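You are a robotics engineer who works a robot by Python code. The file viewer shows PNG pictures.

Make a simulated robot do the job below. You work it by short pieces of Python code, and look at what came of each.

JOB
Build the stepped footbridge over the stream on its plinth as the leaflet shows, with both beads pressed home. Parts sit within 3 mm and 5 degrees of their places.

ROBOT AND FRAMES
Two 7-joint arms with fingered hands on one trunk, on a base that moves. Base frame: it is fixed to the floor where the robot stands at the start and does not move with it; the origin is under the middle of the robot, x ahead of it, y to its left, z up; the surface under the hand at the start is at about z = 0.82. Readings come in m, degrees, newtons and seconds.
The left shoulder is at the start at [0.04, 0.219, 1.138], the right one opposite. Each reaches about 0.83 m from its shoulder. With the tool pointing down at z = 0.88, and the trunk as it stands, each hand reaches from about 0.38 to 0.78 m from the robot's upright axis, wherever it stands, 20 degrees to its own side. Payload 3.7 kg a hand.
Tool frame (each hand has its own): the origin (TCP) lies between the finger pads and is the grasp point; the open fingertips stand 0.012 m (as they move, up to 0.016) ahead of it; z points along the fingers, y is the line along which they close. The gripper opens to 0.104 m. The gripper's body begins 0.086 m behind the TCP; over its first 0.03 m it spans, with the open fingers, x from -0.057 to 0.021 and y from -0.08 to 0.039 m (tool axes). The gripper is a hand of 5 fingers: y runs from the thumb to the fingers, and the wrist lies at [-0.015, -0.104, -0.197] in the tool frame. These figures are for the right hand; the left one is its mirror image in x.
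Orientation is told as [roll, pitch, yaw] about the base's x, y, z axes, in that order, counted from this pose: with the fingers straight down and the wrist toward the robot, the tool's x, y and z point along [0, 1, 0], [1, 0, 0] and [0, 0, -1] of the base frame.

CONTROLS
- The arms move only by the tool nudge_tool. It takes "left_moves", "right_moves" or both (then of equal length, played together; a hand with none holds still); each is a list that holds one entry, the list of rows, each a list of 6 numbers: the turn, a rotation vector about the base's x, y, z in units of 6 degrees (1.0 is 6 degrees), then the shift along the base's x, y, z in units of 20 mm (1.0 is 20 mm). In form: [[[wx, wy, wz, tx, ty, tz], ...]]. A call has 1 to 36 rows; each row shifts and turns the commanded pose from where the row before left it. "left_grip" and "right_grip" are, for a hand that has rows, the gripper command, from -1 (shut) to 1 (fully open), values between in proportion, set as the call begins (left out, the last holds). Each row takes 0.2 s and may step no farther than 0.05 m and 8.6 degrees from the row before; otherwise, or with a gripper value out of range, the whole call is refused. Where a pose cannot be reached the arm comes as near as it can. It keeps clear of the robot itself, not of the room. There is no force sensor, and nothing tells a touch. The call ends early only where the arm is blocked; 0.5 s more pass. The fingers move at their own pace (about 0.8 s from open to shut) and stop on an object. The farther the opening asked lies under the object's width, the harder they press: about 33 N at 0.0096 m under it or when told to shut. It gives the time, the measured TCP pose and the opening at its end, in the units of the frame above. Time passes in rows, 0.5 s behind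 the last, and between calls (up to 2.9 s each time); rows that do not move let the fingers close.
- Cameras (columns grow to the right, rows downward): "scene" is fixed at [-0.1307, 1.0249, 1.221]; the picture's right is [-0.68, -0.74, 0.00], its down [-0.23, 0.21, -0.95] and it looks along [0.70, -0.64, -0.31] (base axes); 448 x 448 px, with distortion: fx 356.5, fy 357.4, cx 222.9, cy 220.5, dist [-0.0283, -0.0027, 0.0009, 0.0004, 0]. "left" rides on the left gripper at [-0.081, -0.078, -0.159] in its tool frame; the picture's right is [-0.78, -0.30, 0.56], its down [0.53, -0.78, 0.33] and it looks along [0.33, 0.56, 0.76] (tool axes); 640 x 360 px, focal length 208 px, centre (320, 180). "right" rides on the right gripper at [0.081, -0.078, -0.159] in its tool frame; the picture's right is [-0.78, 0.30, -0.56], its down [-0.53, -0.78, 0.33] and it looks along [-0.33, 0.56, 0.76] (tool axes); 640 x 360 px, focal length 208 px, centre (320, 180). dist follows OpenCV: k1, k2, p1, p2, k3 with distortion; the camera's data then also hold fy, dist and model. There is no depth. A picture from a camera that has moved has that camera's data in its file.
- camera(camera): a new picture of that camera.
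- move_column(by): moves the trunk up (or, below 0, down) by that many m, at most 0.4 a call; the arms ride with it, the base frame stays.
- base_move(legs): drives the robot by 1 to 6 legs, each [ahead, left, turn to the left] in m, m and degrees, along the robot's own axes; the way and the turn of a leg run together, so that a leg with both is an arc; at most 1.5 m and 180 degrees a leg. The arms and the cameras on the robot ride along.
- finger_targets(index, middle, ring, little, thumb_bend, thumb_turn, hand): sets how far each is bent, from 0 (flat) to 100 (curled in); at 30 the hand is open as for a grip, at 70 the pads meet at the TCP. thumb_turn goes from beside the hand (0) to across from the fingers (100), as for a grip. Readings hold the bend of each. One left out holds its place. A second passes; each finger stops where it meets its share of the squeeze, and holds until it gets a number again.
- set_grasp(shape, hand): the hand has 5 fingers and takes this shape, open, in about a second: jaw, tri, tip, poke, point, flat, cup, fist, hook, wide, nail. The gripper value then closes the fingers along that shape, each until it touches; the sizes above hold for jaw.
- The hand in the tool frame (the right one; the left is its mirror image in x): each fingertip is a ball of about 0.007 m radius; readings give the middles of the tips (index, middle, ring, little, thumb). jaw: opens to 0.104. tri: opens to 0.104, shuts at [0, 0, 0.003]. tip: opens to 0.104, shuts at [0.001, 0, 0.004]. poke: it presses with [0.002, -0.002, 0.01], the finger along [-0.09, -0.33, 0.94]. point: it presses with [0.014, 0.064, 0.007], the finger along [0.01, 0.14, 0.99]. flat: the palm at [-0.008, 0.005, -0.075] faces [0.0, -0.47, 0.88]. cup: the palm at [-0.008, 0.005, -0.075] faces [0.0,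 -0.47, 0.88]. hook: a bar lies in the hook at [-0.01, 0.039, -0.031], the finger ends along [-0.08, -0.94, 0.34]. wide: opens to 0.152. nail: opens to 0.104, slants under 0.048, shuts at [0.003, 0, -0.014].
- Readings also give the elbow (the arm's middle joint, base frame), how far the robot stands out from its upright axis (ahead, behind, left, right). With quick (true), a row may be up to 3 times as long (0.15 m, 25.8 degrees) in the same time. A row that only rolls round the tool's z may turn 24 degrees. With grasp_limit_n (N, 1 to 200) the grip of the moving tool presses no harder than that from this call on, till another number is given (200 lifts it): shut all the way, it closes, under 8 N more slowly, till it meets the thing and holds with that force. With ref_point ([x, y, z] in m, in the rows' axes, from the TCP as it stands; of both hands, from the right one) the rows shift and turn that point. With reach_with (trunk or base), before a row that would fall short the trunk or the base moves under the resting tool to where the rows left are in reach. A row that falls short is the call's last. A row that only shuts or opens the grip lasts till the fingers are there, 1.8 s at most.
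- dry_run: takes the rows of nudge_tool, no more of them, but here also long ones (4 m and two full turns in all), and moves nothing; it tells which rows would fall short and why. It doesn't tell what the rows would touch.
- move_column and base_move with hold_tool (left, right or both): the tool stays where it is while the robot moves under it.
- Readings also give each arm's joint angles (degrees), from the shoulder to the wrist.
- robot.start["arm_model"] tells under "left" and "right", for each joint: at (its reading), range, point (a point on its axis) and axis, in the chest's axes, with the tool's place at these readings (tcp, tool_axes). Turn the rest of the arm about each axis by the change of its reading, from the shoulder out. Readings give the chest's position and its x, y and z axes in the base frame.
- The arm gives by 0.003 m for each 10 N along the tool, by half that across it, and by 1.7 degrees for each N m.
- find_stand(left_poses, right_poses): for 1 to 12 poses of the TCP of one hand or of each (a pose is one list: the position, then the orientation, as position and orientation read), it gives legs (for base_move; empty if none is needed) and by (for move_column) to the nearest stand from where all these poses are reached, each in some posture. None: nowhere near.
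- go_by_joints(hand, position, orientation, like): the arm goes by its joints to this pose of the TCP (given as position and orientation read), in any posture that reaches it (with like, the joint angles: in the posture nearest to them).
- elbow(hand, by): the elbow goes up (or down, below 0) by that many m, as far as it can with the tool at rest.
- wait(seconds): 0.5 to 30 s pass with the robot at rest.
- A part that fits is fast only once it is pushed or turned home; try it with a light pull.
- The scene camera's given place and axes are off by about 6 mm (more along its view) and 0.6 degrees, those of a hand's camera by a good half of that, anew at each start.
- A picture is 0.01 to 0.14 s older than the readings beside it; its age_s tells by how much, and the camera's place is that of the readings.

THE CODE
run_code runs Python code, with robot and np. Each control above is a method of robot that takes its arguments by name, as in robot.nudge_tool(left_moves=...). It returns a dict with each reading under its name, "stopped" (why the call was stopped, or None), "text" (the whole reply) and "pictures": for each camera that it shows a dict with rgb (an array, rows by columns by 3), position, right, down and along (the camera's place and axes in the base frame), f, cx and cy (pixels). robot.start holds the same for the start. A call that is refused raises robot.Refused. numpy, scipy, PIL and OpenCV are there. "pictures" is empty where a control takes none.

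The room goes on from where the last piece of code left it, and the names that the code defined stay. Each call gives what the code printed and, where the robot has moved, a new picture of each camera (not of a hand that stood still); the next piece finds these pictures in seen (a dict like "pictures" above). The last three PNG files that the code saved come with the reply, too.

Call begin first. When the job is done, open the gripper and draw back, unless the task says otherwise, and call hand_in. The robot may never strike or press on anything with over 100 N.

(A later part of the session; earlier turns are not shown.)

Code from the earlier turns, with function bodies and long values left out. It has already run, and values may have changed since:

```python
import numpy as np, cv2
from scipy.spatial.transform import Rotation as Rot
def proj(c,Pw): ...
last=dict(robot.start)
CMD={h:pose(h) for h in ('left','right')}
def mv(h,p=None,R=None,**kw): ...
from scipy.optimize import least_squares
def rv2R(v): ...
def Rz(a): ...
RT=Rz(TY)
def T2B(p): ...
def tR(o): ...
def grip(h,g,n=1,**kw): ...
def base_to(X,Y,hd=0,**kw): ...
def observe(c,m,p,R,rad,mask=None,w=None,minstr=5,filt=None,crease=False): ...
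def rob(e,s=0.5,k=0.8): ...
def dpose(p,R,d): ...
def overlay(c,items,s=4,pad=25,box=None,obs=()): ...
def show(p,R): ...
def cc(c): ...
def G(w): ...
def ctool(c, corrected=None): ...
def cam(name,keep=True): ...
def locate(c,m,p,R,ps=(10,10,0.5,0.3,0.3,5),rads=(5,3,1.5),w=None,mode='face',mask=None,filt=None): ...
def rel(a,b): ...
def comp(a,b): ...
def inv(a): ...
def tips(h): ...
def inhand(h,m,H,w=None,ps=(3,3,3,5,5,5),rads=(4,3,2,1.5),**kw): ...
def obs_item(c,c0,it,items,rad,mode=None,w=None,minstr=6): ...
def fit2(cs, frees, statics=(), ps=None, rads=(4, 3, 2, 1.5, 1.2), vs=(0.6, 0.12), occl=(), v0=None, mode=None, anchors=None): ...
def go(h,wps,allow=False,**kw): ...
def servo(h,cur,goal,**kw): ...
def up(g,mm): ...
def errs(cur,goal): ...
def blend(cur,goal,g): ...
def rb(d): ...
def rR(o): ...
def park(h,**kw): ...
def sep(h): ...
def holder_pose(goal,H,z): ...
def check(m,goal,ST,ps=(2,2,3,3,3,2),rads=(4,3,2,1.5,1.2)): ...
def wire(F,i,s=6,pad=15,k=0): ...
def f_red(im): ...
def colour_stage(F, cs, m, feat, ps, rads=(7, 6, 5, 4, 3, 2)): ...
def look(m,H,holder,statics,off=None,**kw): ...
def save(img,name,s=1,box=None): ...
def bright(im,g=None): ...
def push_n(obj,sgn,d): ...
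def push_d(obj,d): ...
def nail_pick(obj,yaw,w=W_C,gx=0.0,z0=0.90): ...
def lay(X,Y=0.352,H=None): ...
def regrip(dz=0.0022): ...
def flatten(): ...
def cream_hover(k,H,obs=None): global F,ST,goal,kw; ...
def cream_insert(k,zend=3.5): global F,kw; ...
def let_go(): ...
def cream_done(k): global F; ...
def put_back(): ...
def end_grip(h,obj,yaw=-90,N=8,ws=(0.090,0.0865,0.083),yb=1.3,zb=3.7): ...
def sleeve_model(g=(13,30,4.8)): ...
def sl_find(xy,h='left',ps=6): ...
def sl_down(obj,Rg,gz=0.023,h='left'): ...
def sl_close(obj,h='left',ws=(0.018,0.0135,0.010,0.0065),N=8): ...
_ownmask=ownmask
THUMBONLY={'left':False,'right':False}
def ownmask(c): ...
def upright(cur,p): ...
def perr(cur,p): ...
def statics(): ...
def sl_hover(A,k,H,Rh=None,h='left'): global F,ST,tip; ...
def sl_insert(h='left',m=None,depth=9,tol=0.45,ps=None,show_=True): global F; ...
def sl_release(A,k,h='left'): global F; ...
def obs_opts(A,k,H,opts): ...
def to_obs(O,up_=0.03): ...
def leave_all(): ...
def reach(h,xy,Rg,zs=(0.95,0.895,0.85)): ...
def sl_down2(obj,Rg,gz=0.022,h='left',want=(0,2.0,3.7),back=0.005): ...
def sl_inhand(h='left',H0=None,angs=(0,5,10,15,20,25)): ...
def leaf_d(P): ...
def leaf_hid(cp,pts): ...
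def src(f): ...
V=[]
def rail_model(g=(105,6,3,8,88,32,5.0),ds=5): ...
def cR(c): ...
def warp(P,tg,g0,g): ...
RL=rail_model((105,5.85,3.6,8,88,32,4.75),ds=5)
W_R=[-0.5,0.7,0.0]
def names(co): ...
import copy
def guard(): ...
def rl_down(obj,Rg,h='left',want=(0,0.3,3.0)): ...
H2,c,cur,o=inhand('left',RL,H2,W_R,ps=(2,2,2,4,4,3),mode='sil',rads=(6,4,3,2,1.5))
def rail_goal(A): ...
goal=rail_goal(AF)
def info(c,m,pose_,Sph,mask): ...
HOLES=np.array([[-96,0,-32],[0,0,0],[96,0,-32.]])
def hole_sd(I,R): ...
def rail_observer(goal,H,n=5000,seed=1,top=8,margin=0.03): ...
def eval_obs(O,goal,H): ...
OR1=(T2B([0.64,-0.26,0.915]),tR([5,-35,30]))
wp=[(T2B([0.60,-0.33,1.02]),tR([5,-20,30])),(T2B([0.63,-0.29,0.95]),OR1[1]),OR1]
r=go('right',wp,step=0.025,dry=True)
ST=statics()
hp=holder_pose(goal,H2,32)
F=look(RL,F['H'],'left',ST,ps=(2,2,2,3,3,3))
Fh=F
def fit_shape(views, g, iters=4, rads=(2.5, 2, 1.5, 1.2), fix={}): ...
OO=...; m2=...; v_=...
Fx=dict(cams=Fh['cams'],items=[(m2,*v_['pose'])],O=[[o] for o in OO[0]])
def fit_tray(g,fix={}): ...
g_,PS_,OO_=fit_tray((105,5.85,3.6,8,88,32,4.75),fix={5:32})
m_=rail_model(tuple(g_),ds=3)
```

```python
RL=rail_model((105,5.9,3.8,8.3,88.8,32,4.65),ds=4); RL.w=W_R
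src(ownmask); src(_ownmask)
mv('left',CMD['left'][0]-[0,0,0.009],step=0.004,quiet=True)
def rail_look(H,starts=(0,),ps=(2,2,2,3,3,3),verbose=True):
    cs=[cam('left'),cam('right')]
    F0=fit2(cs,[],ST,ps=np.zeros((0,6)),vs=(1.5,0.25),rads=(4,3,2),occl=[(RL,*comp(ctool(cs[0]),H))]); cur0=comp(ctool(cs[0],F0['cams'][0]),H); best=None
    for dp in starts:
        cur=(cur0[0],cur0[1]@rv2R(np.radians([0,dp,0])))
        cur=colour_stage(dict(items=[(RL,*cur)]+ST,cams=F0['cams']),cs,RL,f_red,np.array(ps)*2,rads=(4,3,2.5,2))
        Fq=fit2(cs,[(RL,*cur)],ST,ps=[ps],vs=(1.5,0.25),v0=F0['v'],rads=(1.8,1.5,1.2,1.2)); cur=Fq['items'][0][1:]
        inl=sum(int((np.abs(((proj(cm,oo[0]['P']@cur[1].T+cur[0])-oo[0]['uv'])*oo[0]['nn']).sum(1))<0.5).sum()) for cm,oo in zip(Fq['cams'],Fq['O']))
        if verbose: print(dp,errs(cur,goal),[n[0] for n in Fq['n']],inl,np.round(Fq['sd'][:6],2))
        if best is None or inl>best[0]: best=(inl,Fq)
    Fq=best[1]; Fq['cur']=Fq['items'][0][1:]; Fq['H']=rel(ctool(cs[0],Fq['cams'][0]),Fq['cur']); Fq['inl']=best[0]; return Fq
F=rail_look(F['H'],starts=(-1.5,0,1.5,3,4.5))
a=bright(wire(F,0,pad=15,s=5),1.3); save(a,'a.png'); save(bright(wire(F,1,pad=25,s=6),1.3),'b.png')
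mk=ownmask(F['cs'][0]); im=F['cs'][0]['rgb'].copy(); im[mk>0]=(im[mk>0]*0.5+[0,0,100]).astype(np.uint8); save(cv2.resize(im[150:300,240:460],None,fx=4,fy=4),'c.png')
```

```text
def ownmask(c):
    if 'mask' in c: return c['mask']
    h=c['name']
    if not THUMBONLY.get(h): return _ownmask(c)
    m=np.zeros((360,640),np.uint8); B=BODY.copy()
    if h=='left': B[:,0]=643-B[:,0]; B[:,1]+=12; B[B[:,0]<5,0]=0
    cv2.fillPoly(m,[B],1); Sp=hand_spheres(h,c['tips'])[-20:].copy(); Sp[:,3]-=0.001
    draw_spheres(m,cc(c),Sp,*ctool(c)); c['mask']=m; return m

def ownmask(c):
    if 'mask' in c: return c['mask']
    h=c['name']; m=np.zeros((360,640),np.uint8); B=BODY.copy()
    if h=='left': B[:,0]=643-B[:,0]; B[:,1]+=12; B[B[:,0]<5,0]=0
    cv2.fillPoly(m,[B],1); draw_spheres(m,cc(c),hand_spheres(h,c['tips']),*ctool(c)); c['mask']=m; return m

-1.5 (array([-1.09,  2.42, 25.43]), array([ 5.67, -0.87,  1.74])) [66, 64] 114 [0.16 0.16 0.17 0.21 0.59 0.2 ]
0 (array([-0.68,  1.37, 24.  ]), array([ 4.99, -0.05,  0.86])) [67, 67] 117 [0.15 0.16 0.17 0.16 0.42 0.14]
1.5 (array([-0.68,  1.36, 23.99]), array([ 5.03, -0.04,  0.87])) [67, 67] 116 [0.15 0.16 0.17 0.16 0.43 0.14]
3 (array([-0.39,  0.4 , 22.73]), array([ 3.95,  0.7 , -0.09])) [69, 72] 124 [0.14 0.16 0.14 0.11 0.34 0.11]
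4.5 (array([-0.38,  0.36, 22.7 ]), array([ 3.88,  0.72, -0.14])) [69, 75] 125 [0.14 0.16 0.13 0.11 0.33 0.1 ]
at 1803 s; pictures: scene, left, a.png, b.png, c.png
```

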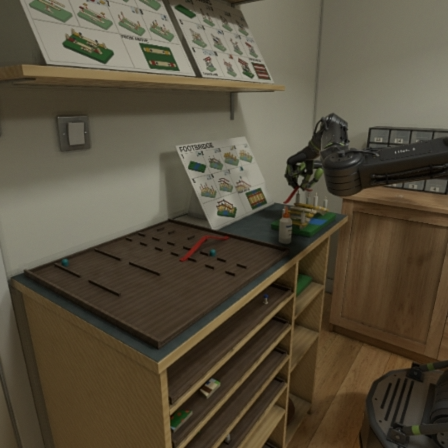

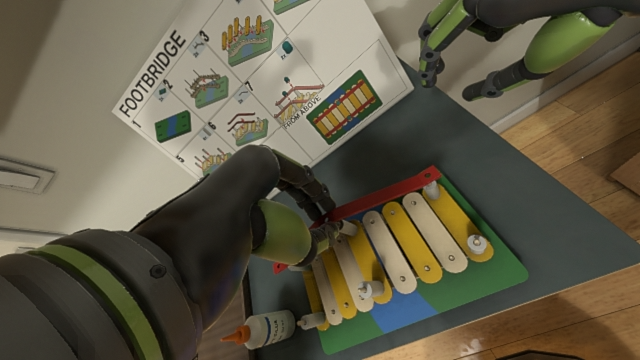

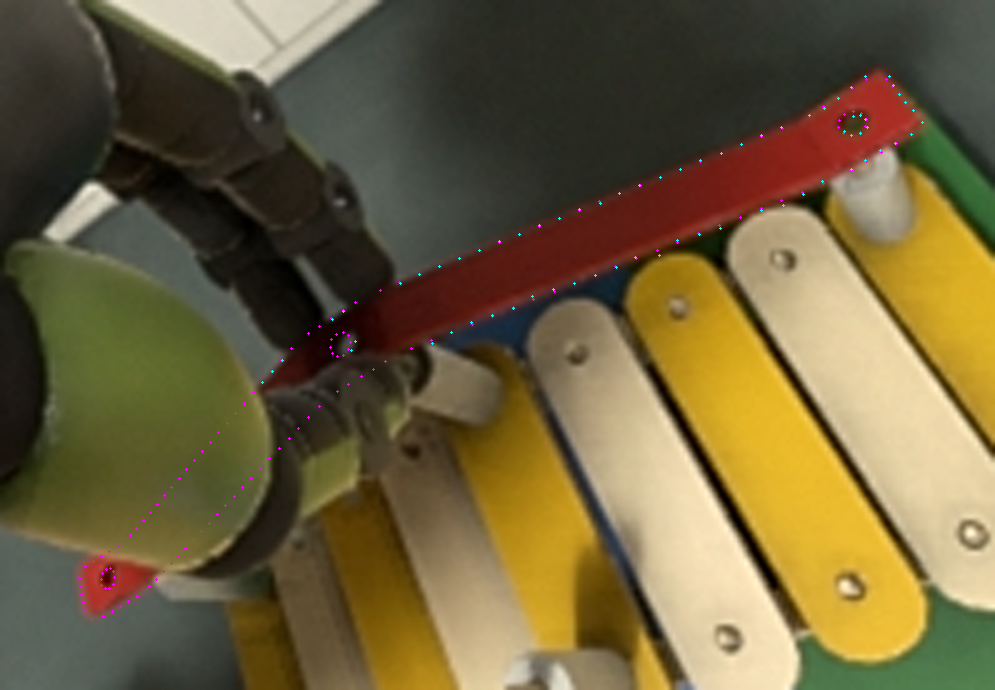

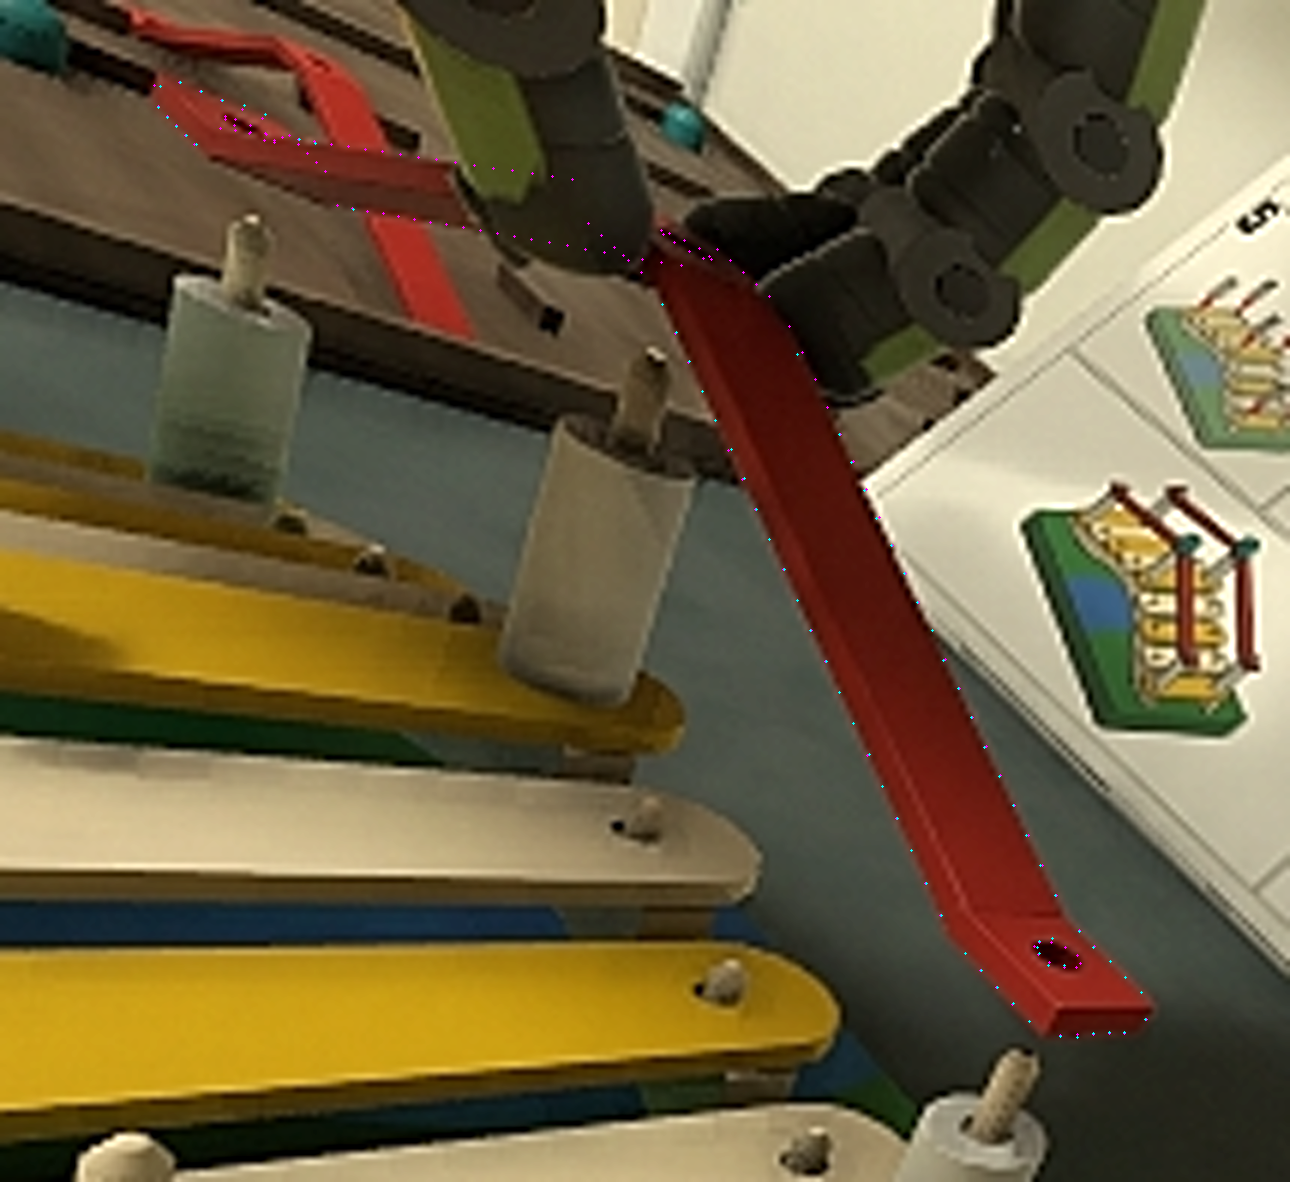

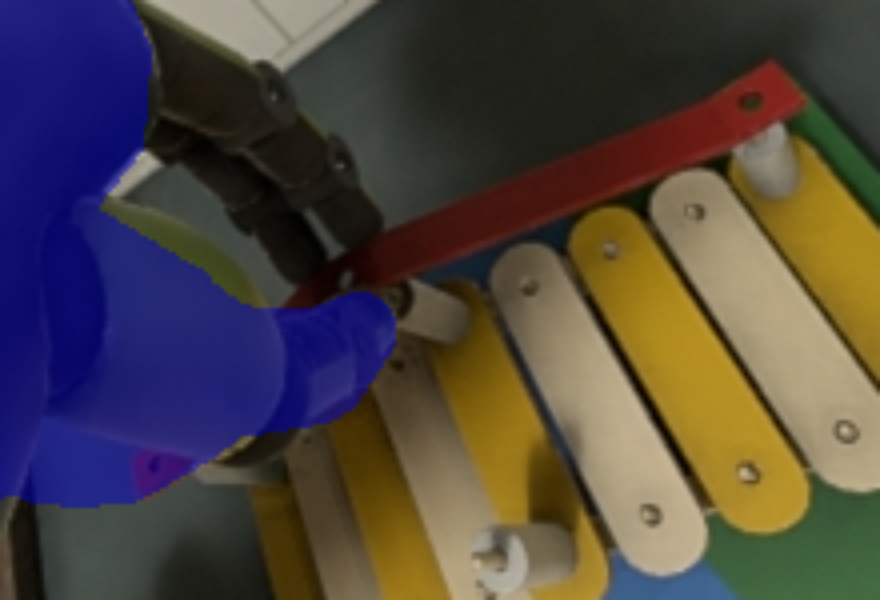

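```python
_ownmask2=ownmask; RAILMASK=True
def ownmask(c):
    if 'mask' in c: return c['mask']
    m=_ownmask2(c)
    if RAILMASK and c['name']=='left':
        m=m.copy(); cv2.fillPoly(m,[np.array([[262,261],[288,268],[288,290],[262,290]])],0); c['mask']=m
    return m
def holes(F,goal):
    t=rel(goal,F['cur']); return (t[0]+HOLES*1e-3@t[1].T-HOLES*1e-3)*1000
RPS=(1.0,1.0,1.0,1.5,1.0,1.5)
def rl_look(F): return look(RL,F['H'],'left',ST,ps=RPS,verbose=False,rads=(2.5,2,1.5,1.2))
def rl_align(F,z,tol=0.4,n=10,g=0.65):
    for k in range(n):
        e=holes(F,goal); print('  ',np.round(e,1).tolist(),errs(F['cur'],goal)[1],[x[0] for x in F['n']],F.get('dH'))
        if np.abs(e[:,:2]).max()<tol and np.abs(e[:,2]-z).max()<1.1: return F,True
        if k==n-1: break
        zc=e[1,2]; gg=0.9 if np.abs(e[:,:2]).max()>2 else g
        servo('left',F['cur'],up(blend(F['cur'],goal,gg),zc+(z-zc)*(0.7 if abs(z-zc)<2 else 1)),quiet=True,step=0.004,ang=2); F=rl_look(F)
    return F,False
def rl_show(F): save(bright(wire(F,0,pad=15,s=5),1.3),'a.png'); save(bright(wire(F,1,pad=25,s=6),1.3),'b.png')
F=rl_look(F)
F,ok=rl_align(F,18,tol=0.8,n=5); print(ok)
F,ok=rl_align(F,14.6,tol=0.4,n=10); print(ok); rl_show(F)
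```

```text
[[-0.8, 2.7, 24.0], [-0.4, 0.3, 22.6], [-0.8, 2.0, 21.4]] [ 3.63  0.75 -0.25] [83, 73] (array([-0. ,  0.1,  0.1]), array([-0.2, -0. ,  0.1]))
   [[0.6, -0.0, 18.3], [0.6, 0.2, 18.1], [0.6, 0.9, 17.8]] [0.34 0.14 0.29] [84, 75] (array([-0.2, -0.2, -0.2]), array([-0.1,  0. , -0.1]))
   [[0.5, -0.7, 18.1], [0.5, -0.1, 17.9], [0.5, 0.6, 17.8]] [0.12 0.1  0.38] [82, 78] (array([-0. ,  0.1,  0.1]), array([ 0.1,  0.1, -0. ]))
True
   [[0.5, -0.7, 18.1], [0.5, -0.1, 17.9], [0.5, 0.6, 17.8]] [0.12 0.1  0.38] [82, 78] (array([-0. ,  0.1,  0.1]), array([ 0.1,  0.1, -0. ]))
   [[0.2, -0.4, 14.5], [0.2, -0.7, 14.6], [0.2, -1.0, 14.7]] [ 0.03 -0.06 -0.17] [85, 77] (array([ 0. , -0. , -0.1]), array([ 0.1, -0.1, -0. ]))
   [[-0.3, 0.2, 13.9], [-0.4, 0.1, 14.1], [-0.3, -0.0, 14.3]] [ 0.04 -0.14 -0.08] [84, 79] (array([-0.,  0.,  0.]), array([-0.1,  0.1, -0. ]))
True
at 1806 s; pictures: scene, left, a.png, b.png
```

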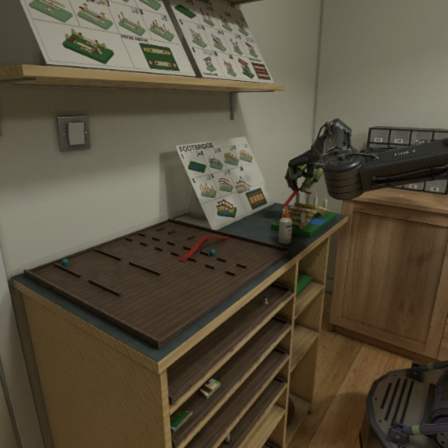

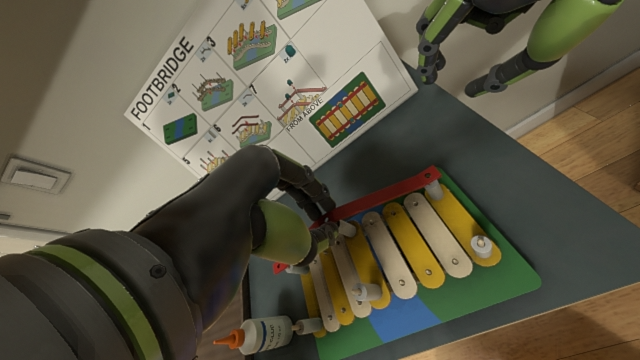

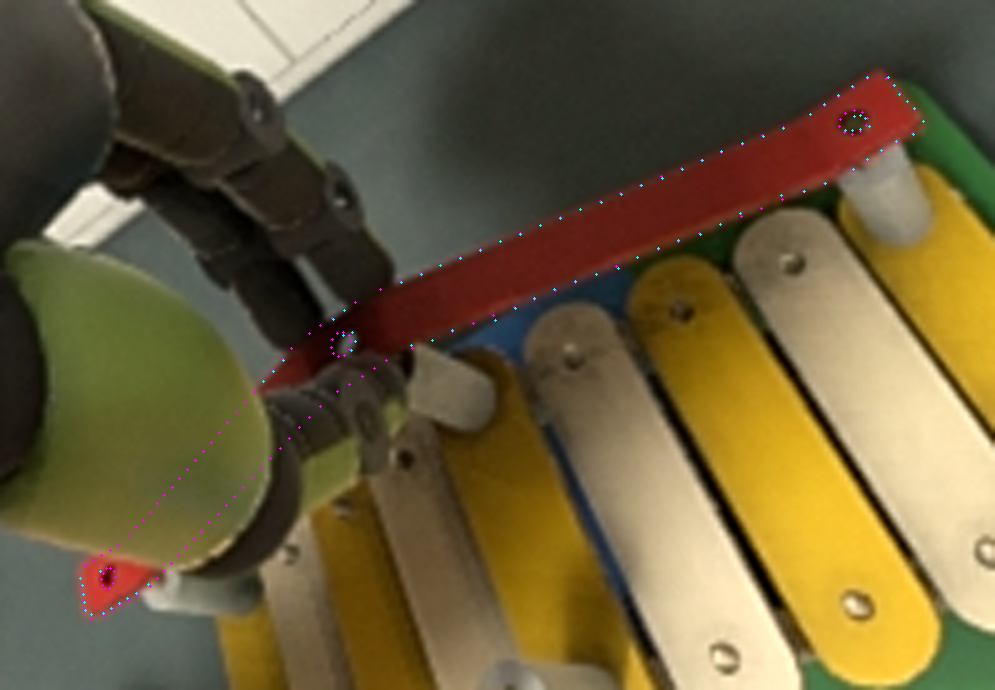

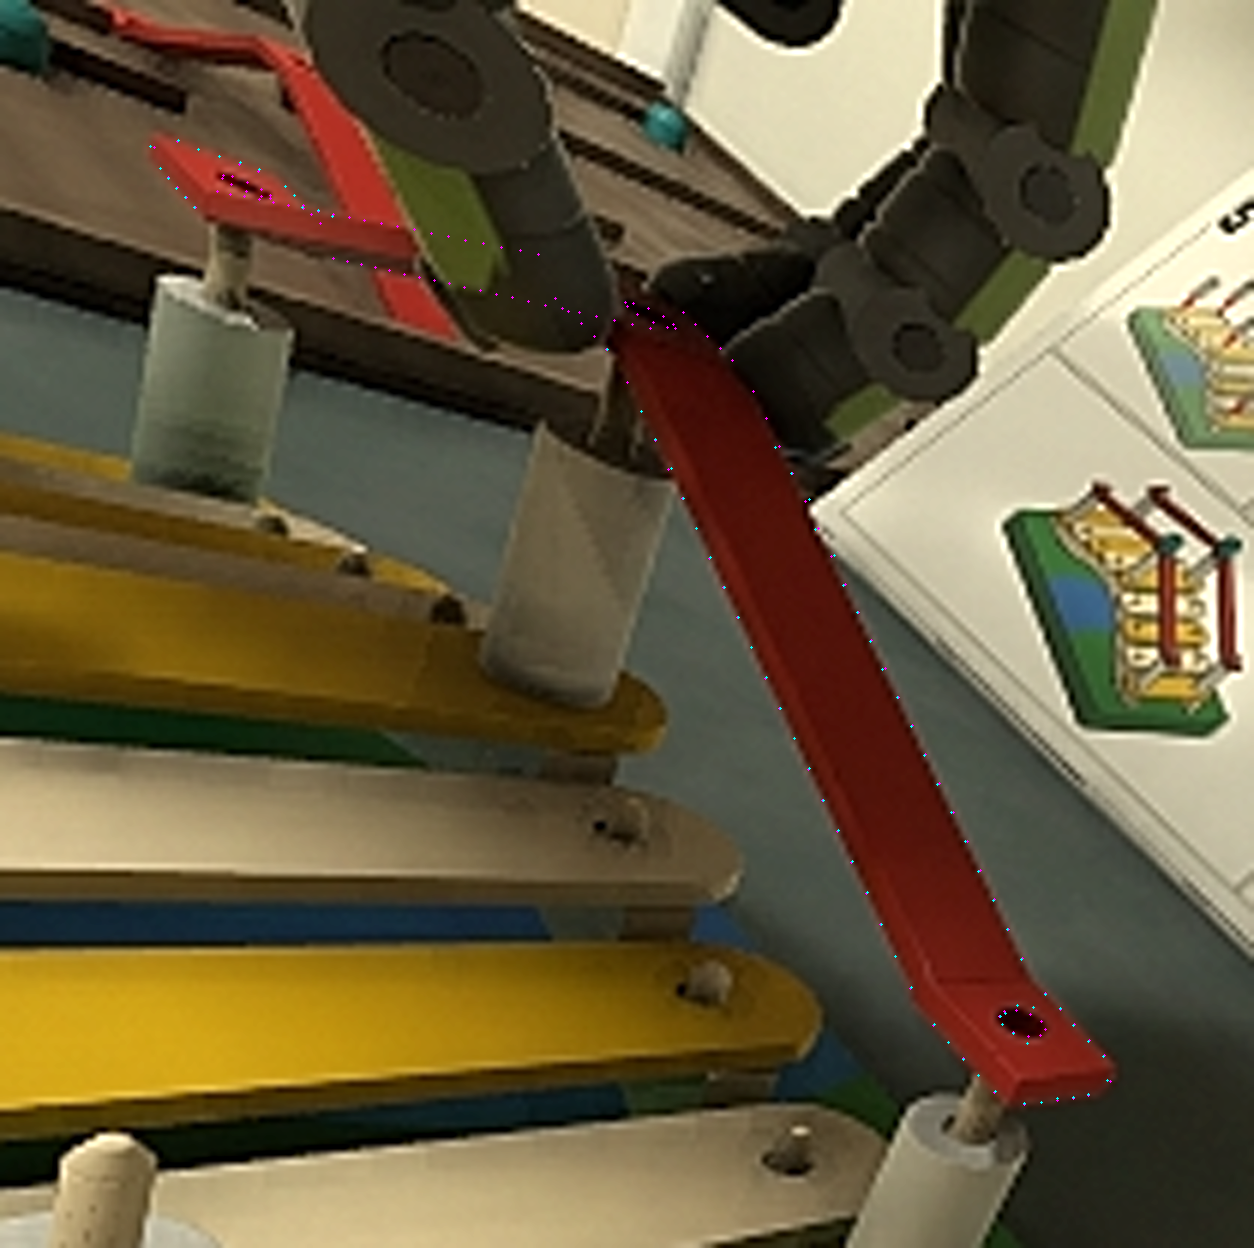

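```python
def rl_descend(F,z_end=3.0,g=0.3):
    H0=F['H']; lag=0
    for k in range(16):
        e=holes(F,goal); z0=e[:,2].mean()
        if z0<z_end+0.4: return F,True
        d=min(1.5,z0-z_end+0.3); lat=goal[1]@np.r_[e[:,:2].mean(0)*g,0]*1e-3
        mv('left',CMD['left'][0]-[0,0,d*1e-3]-lat,quiet=True,step=0.002); F=rl_look(F); e=holes(F,goal); lag=max(0,lag+d-(z0-e[:,2].mean()))
        rot=Rot.from_matrix(F['H'][1]@H0[1].T).as_rotvec(degrees=True); sl=(F['H'][0]-H0[0])*1000
        print('  ',np.round(e,1).tolist(),'slip',np.round(sl,1),np.round(rot,1),'lag %.1f'%lag)
        if abs(rot[1])>1.3 or np.abs(rot).max()>3 or lag>2.6 or abs(sl[2])>1.0: return F,False
    return F,False
F,ok=rl_descend(F); print(ok); rl_show(F)
```

```text
[[-0.5, 0.9, 13.3], [-0.5, 0.7, 13.4], [-0.5, 0.6, 13.6]] slip [ 0.  -0.1 -0.1] [-0.1  0.  -0. ] lag 0.8
   [[0.0, 0.3, 11.5], [-0.0, 0.1, 11.5], [0.0, -0.0, 11.6]] slip [ 0.1 -0.  -0.1] [ 0.  -0.1  0. ] lag 0.4
   [[0.1, 0.3, 10.6], [0.0, 0.0, 10.6], [0.1, -0.1, 10.7]] slip [ 0.  -0.1 -0.1] [ 0.  -0.1  0. ] lag 1.0
   [[0.5, -0.1, 8.4], [0.5, -0.4, 8.5], [0.5, -0.5, 8.6]] slip [ 0.1 -0.  -0.2] [-0.1 -0.   0.1] lag 0.4
   [[-0.1, 0.3, 8.1], [-0.1, 0.1, 8.2], [-0.1, -0.2, 8.2]] slip [ 0.  -0.1 -0.2] [-0.1 -0.1  0.1] lag 1.6
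   [[-0.1, 0.2, 6.7], [-0.1, -0.3, 6.7], [-0.1, -0.5, 6.8]] slip [ 0.1 -0.  -0.1] [ 0.1 -0.1  0.1] lag 1.6
   [[0.5, 0.1, 5.3], [0.5, -0.2, 5.4], [0.5, -0.4, 5.4]] slip [-0.  -0.  -0.1] [-0.1 -0.1  0.1] lag 1.7
   [[0.5, -0.2, 1.4], [0.1, -0.1, 2.4], [0.5, -0.8, 3.5]] slip [ 0.1 -0.1  0.3] [-0.9  0.6  0.1] lag 0.3
True
at 1810 s; pictures: scene, left, a.png, b.png
```

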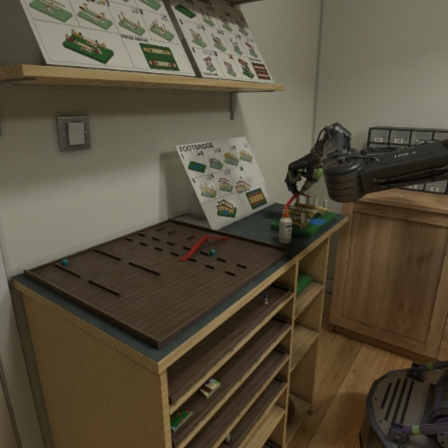

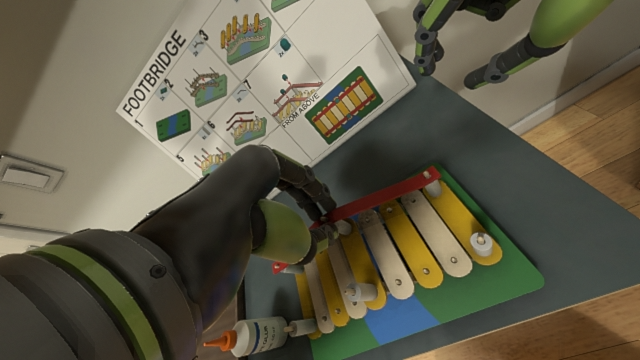

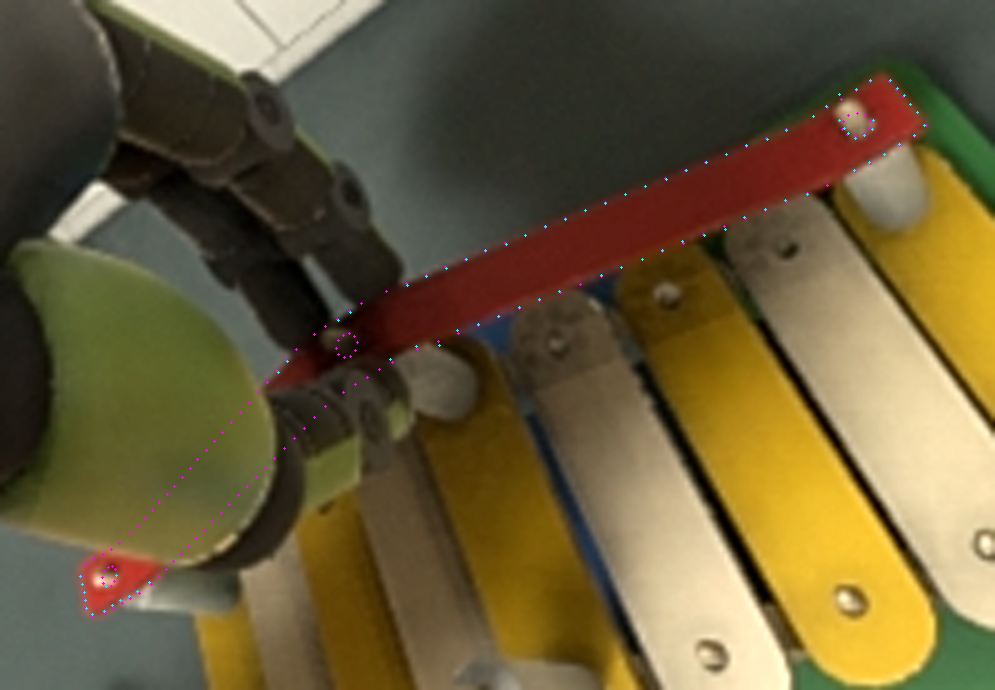

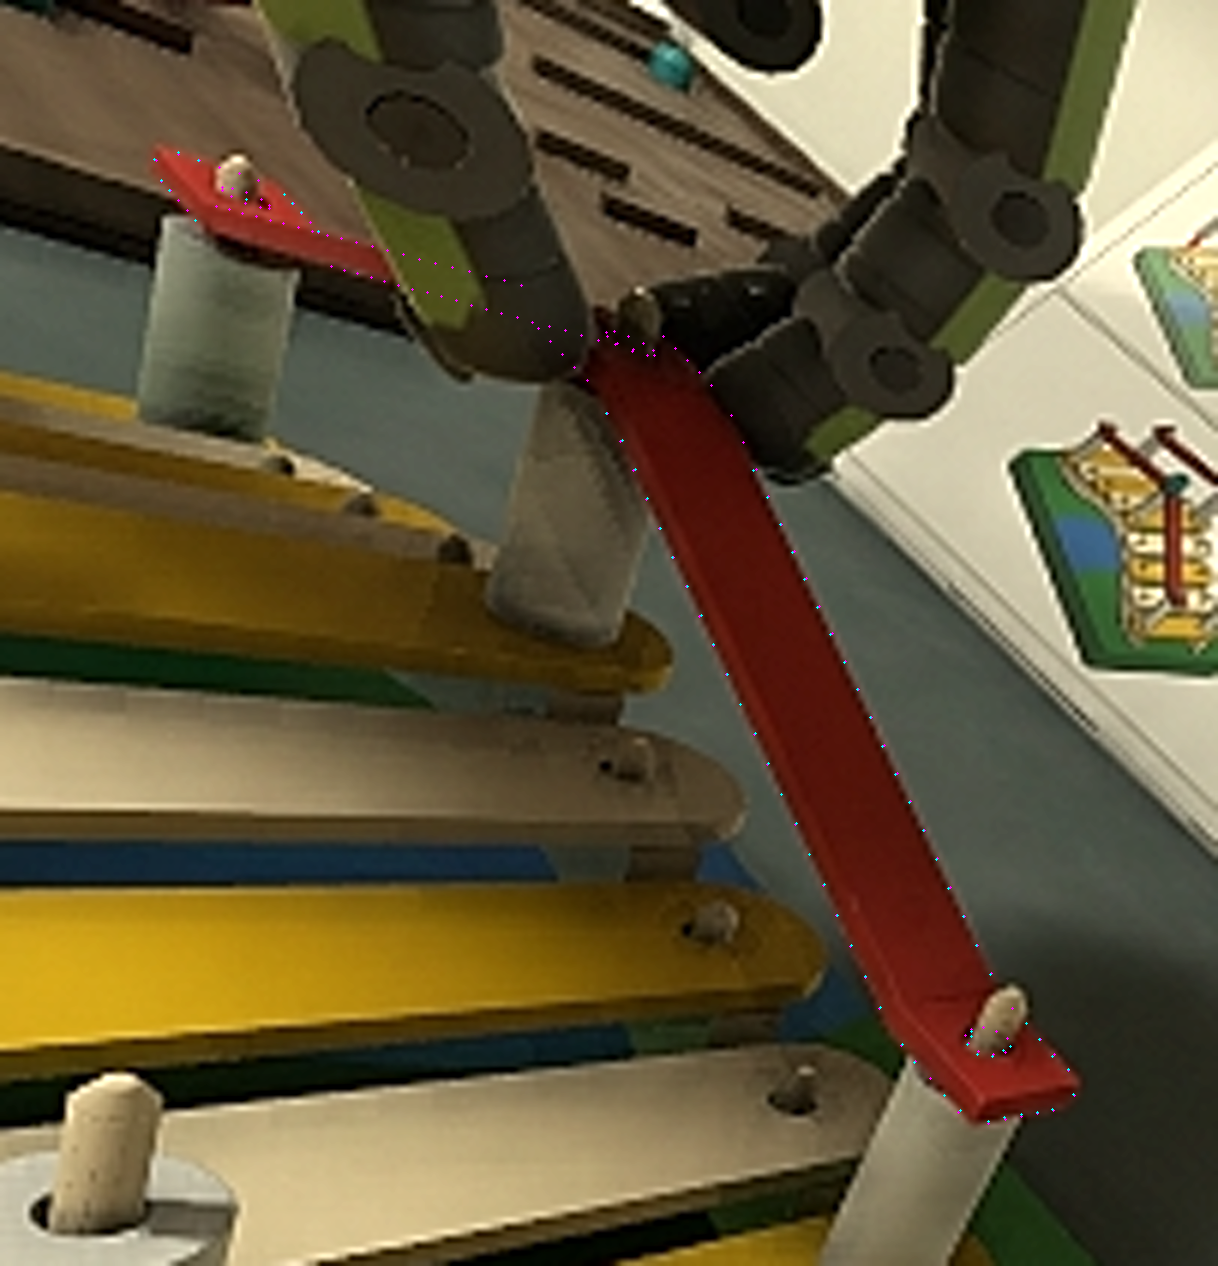

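```python
RAILS={}
def rl_release(key):
    global F,RAILMASK
    grip('left',G(0.026),n=3); print(sep('left'))
    mv('left',CMD['left'][0]+[0,0,0.03],step=0.008,quiet=True)
    THUMBONLY['left']=False; RAILMASK=False
    m=copy.deepcopy(RL); k=m.tag!=2
    for a_ in ('P','T','N1','N2','tag'): setattr(m,a_,getattr(m,a_)[k])
    F=check(m,goal,ST,ps=(1,1,2,1.5,1,1),rads=(3,2,1.5,1.2)); THUMBONLY['left']=True
    print(np.round(holes(F,goal),1).tolist()); rl_show(F); RAILS[key]=(m,*F['cur'])
rl_release('F')
```

```text
41.15
check (array([0.93, 0.22, 0.62]), array([-0.01, -0.1 , -0.03])) e 0.22 [69, 103]
[[1.0, 0.3, 0.5], [0.9, 0.2, 0.6], [1.0, 0.2, 0.8]]
at 1813 s; pictures: scene, left, a.png, b.png
```

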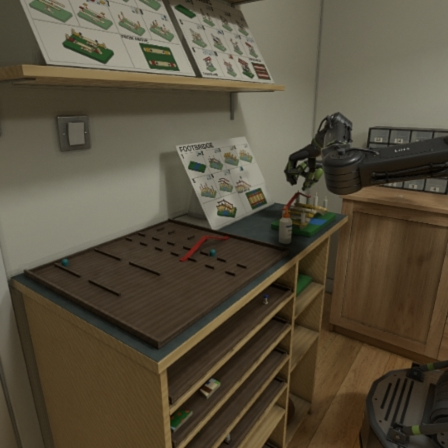

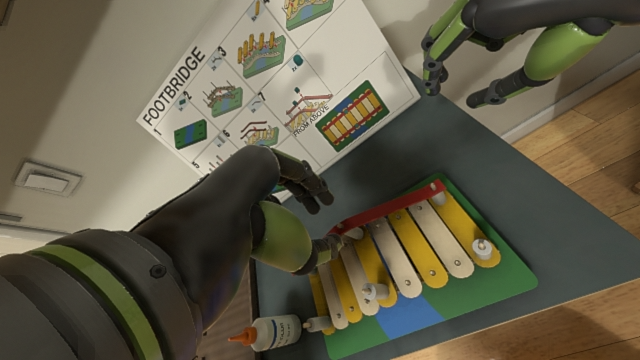

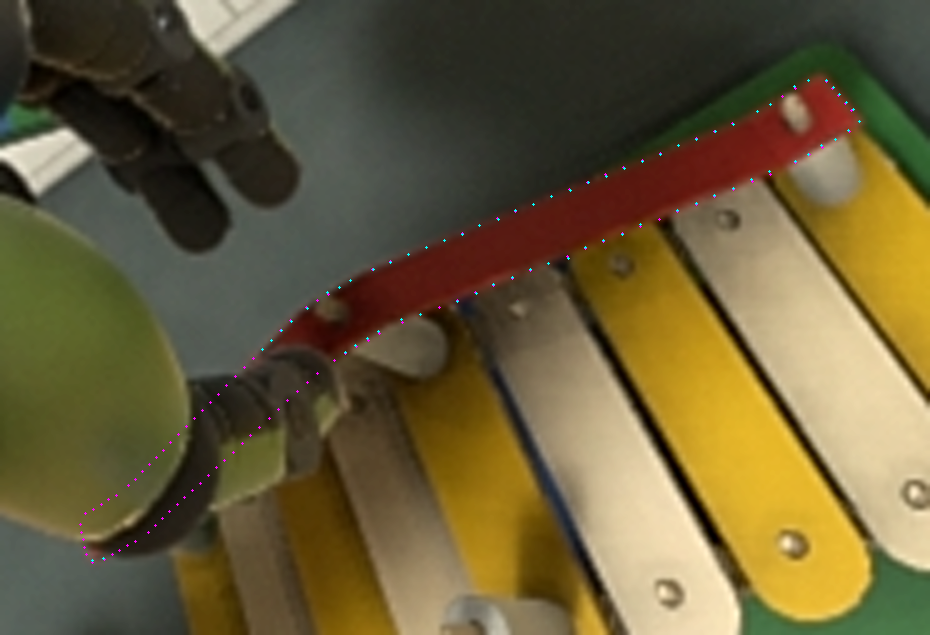

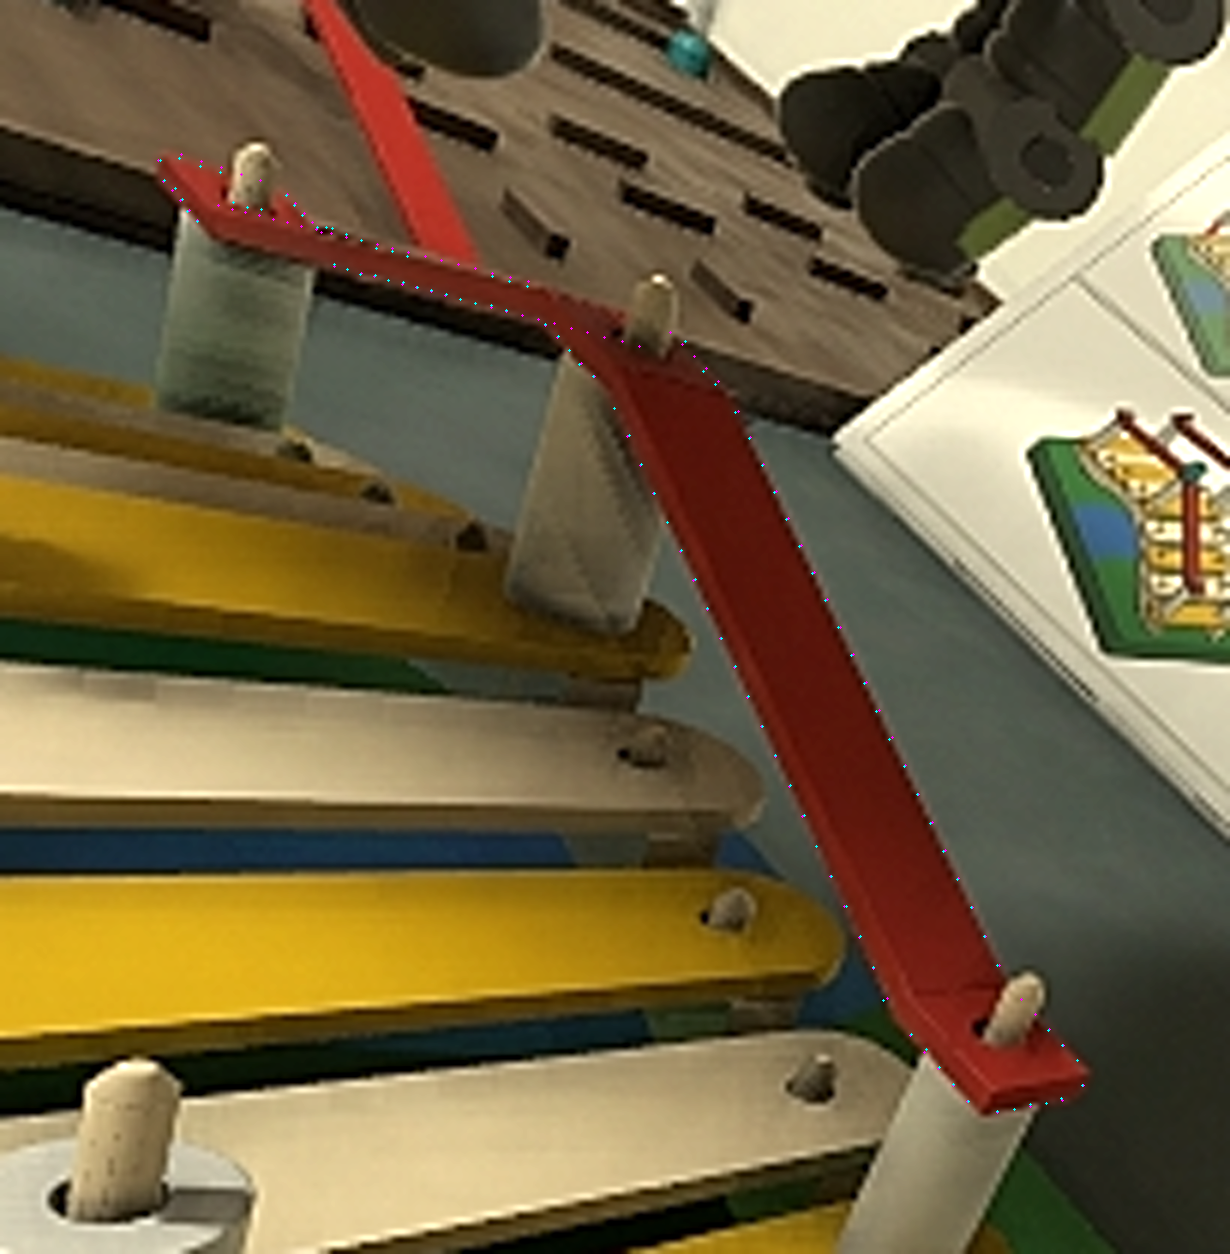

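```python
def leave_obs2():
    go('right',[(CMD['right'][0]+[0,0,0.035]-RT[:,1]*0.03,CMD['right'][1]),(T2B([0.60,-0.33,1.02]),tR([5,-20,30])),(rb([0.50,-0.22,1.08]),rR([0,0,20]))],step=0.025)
leave_obs2(); park('left'); print(last['right_joint angles'])
base_to(0.04,0.10,0)
Rg=tR([0,0,0]); obj=(T2B([0.668,0.289,0.858]),RT@Rz(90)); reach('left',[0.668,0.289],Rg,zs=(0.96,0.86))
grip('left',G(0.026),n=2,grasp_limit_n=200)
go('left',[(T2B([0.60,0.30,0.96]),Rg),(T2B([0.668,0.30,0.93]),Rg),(T2B([0.668,0.289,0.90]),Rg)],step=0.025)
c=cam('left'); p1,R1,o=locate(c,RL,*obj,ps=(6,6,0.3,0.2,0.2,3),w=W_R,mode='sil',rads=(9,6,4,3,2,1.5)); obj=(p1,R1); print(show(*obj),o['n'],o['e'])
save(overlay(cc(c),[(RL,*obj)],5,obs=[o],pad=20),'a.png'); print(tips('left'))
```

```text
right t=1815.2 [ 0.5565 -0.2288  1.0791] [ 0.2  0.1 32.2] err mm [-1.7  1.8 -0.9] deg [0.1 0.2 0.2] w 0.026
left t=1817.1 [0.4906 0.183  1.061 ] [ 0.   0.  11.6] err mm [ 0.1 -1.3  1. ] deg [ 0.   0.  -0.4] w 0.0275
[103.8, 58.2, -80.9, 107.8, 84.6, -75.5, 31.6]
base (array([0.0413, 0.1041]), 0.40000000000000036) t 1819.3 [0.578, 0.358, 0.503, 0.547]
[ 73.  32. -58.  83.  47. -81.  40.] 0.0 {'table': 0.127, 'tray': 0.084, 'leaflet': 0.107, 'shelf': 0.11}
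[ 63.  32. -62.  81.  41. -70.  43.] 0.0 {'table': 0.027, 'tray': -0.016, 'bottle': 0.11, 'leaflet': 0.095}
left t=1822.3 [0.5957 0.4174 0.9008] [ 0.1  0.  11.7] err mm [-0.5 -0.   0.8] deg [0.1 0.  0.1] w 0.0275
(array([670.4, 287.9, 857.9]), array([ 0. , -0.1, 89.8])) 87 0.1852606170334161
[[-8.9, 20.4, 4.0], [9.1, 20.1, 3.9], [-0.4, -20.9, 3.3]]
at 1822 s; pictures: scene, right, left, a.png
```

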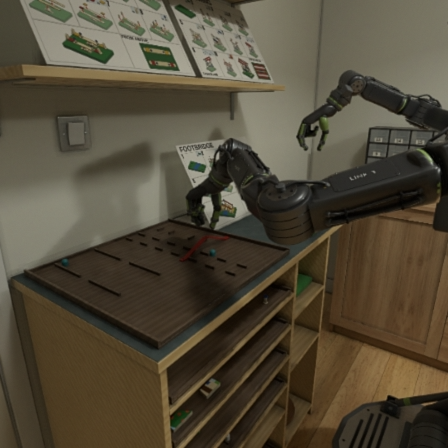

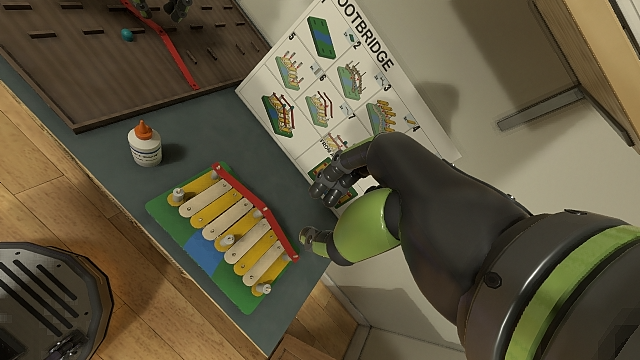

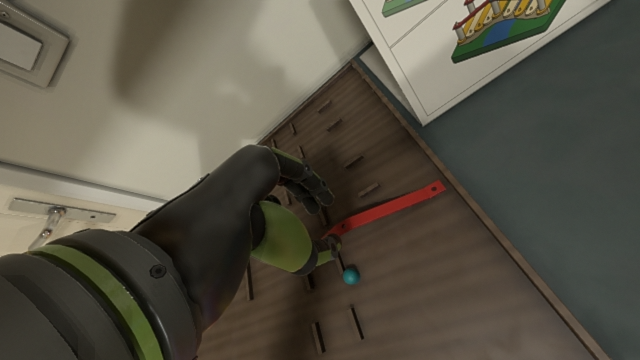

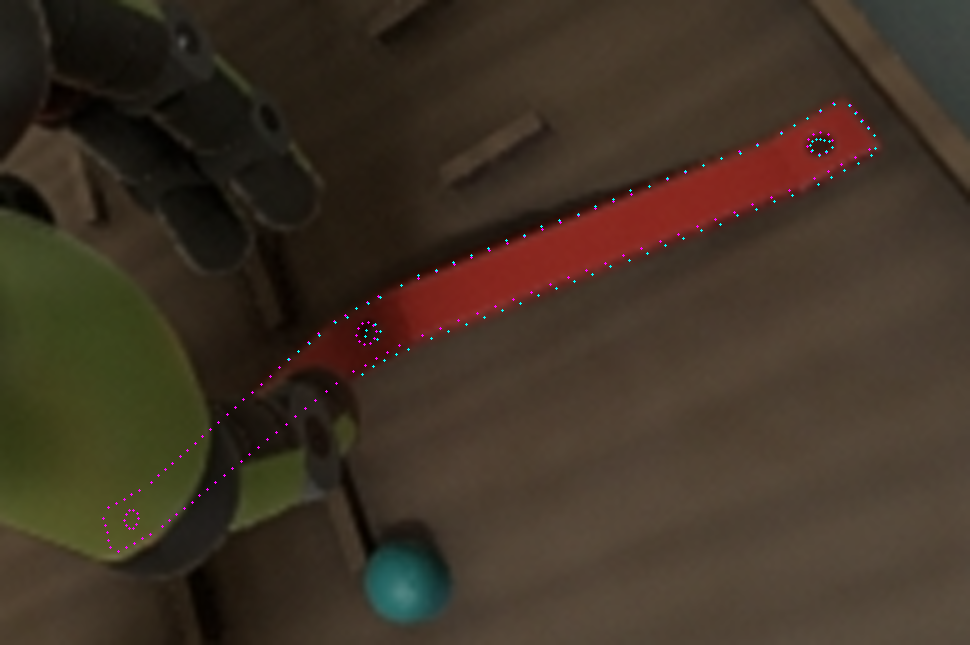

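```python
obj=rl_down(obj,Rg)
for w_ in (0.020,0.016,0.0125,0.009):
    grip('left',G(w_),n=2,grasp_limit_n=8); print(w_,round(sep('left'),1),tips('left'))
RAILMASK=True
c=cam('left'); p1,R1,o=locate(c,RL,*obj,ps=(3,3,1,3,1,2),w=W_R,mode='sil',rads=(5,4,3,2,1.5)); HL=rel(ctool(c),(p1,R1)); print(show(p1,R1),o['n'],o['e']); a=bright(overlay(cc(c),[(RL,p1,R1)],5,obs=[o],pad=20),1.4)
mv('left',CMD['left'][0]+[0,0,0.012],step=0.004,quiet=True)
HL,c,cur,o=inhand('left',RL,HL,W_R,ps=(2,2,2,4,4,3),mode='sil',rads=(6,4,3,2,1.5)); print(show(*cur),sep('left'),tips('left'))
save(a,'a.png'); save(bright(overlay(cc(c),[(RL,*cur)],5,obs=[o],pad=20),1.4),'b.png')
```

```text
seen [-1.   1.4 39.8] [-0.  -0.1  0.1] e 0.14 n 80 [670.5 288.  857.9]
 seen [-0.4  1.  16.8] [-0.  -0.1  0.2] e 0.13 n 70 [671.7 286.9 857.9]
 seen [1.6 0.2 7.4] [ 0.1 -0.1  0.1] e 0.16 n 66 [671.5 287.9 857.9]
 seen [-0.9  0.5  2.8] [ 0.1 -0.   0.2] e 0.14 n 66 [672.5 287.5 857.9]
0.02 34.8 [[-8.9, 16.7, 5.1], [9.1, 17.7, 4.0], [0.0, -17.6, 3.1]]
0.016 31.2 [[-9.1, 15.9, 4.8], [8.7, 14.9, 3.3], [0.4, -15.8, 3.5]]
0.0125 23.7 [[-8.8, 13.1, 1.7], [8.6, 12.9, 2.6], [-0.2, -10.7, 1.7]]
0.009 22.8 [[-9.1, 12.6, 3.6], [9.4, 11.6, 4.3], [-0.2, -10.7, 1.7]]
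(array([673.2, 287.7, 857.1]), array([ 0.8,  0.5, 91. ])) 79 0.16059306829096423
in hand [-0.3  1.1  5.7] shift [ 0.2 -0.5  0.3] rot [1.9 1.  0.2] e 0.15 n 86
(array([670.7, 287.9, 868.5]), array([ 2.8, -0.5, 90.8])) 22.799999999999997 [[-9.1, 12.6, 3.6], [9.4, 11.6, 4.3], [-0.2, -10.7, 1.7]]
at 1830 s; pictures: scene, left, a.png, b.png
```

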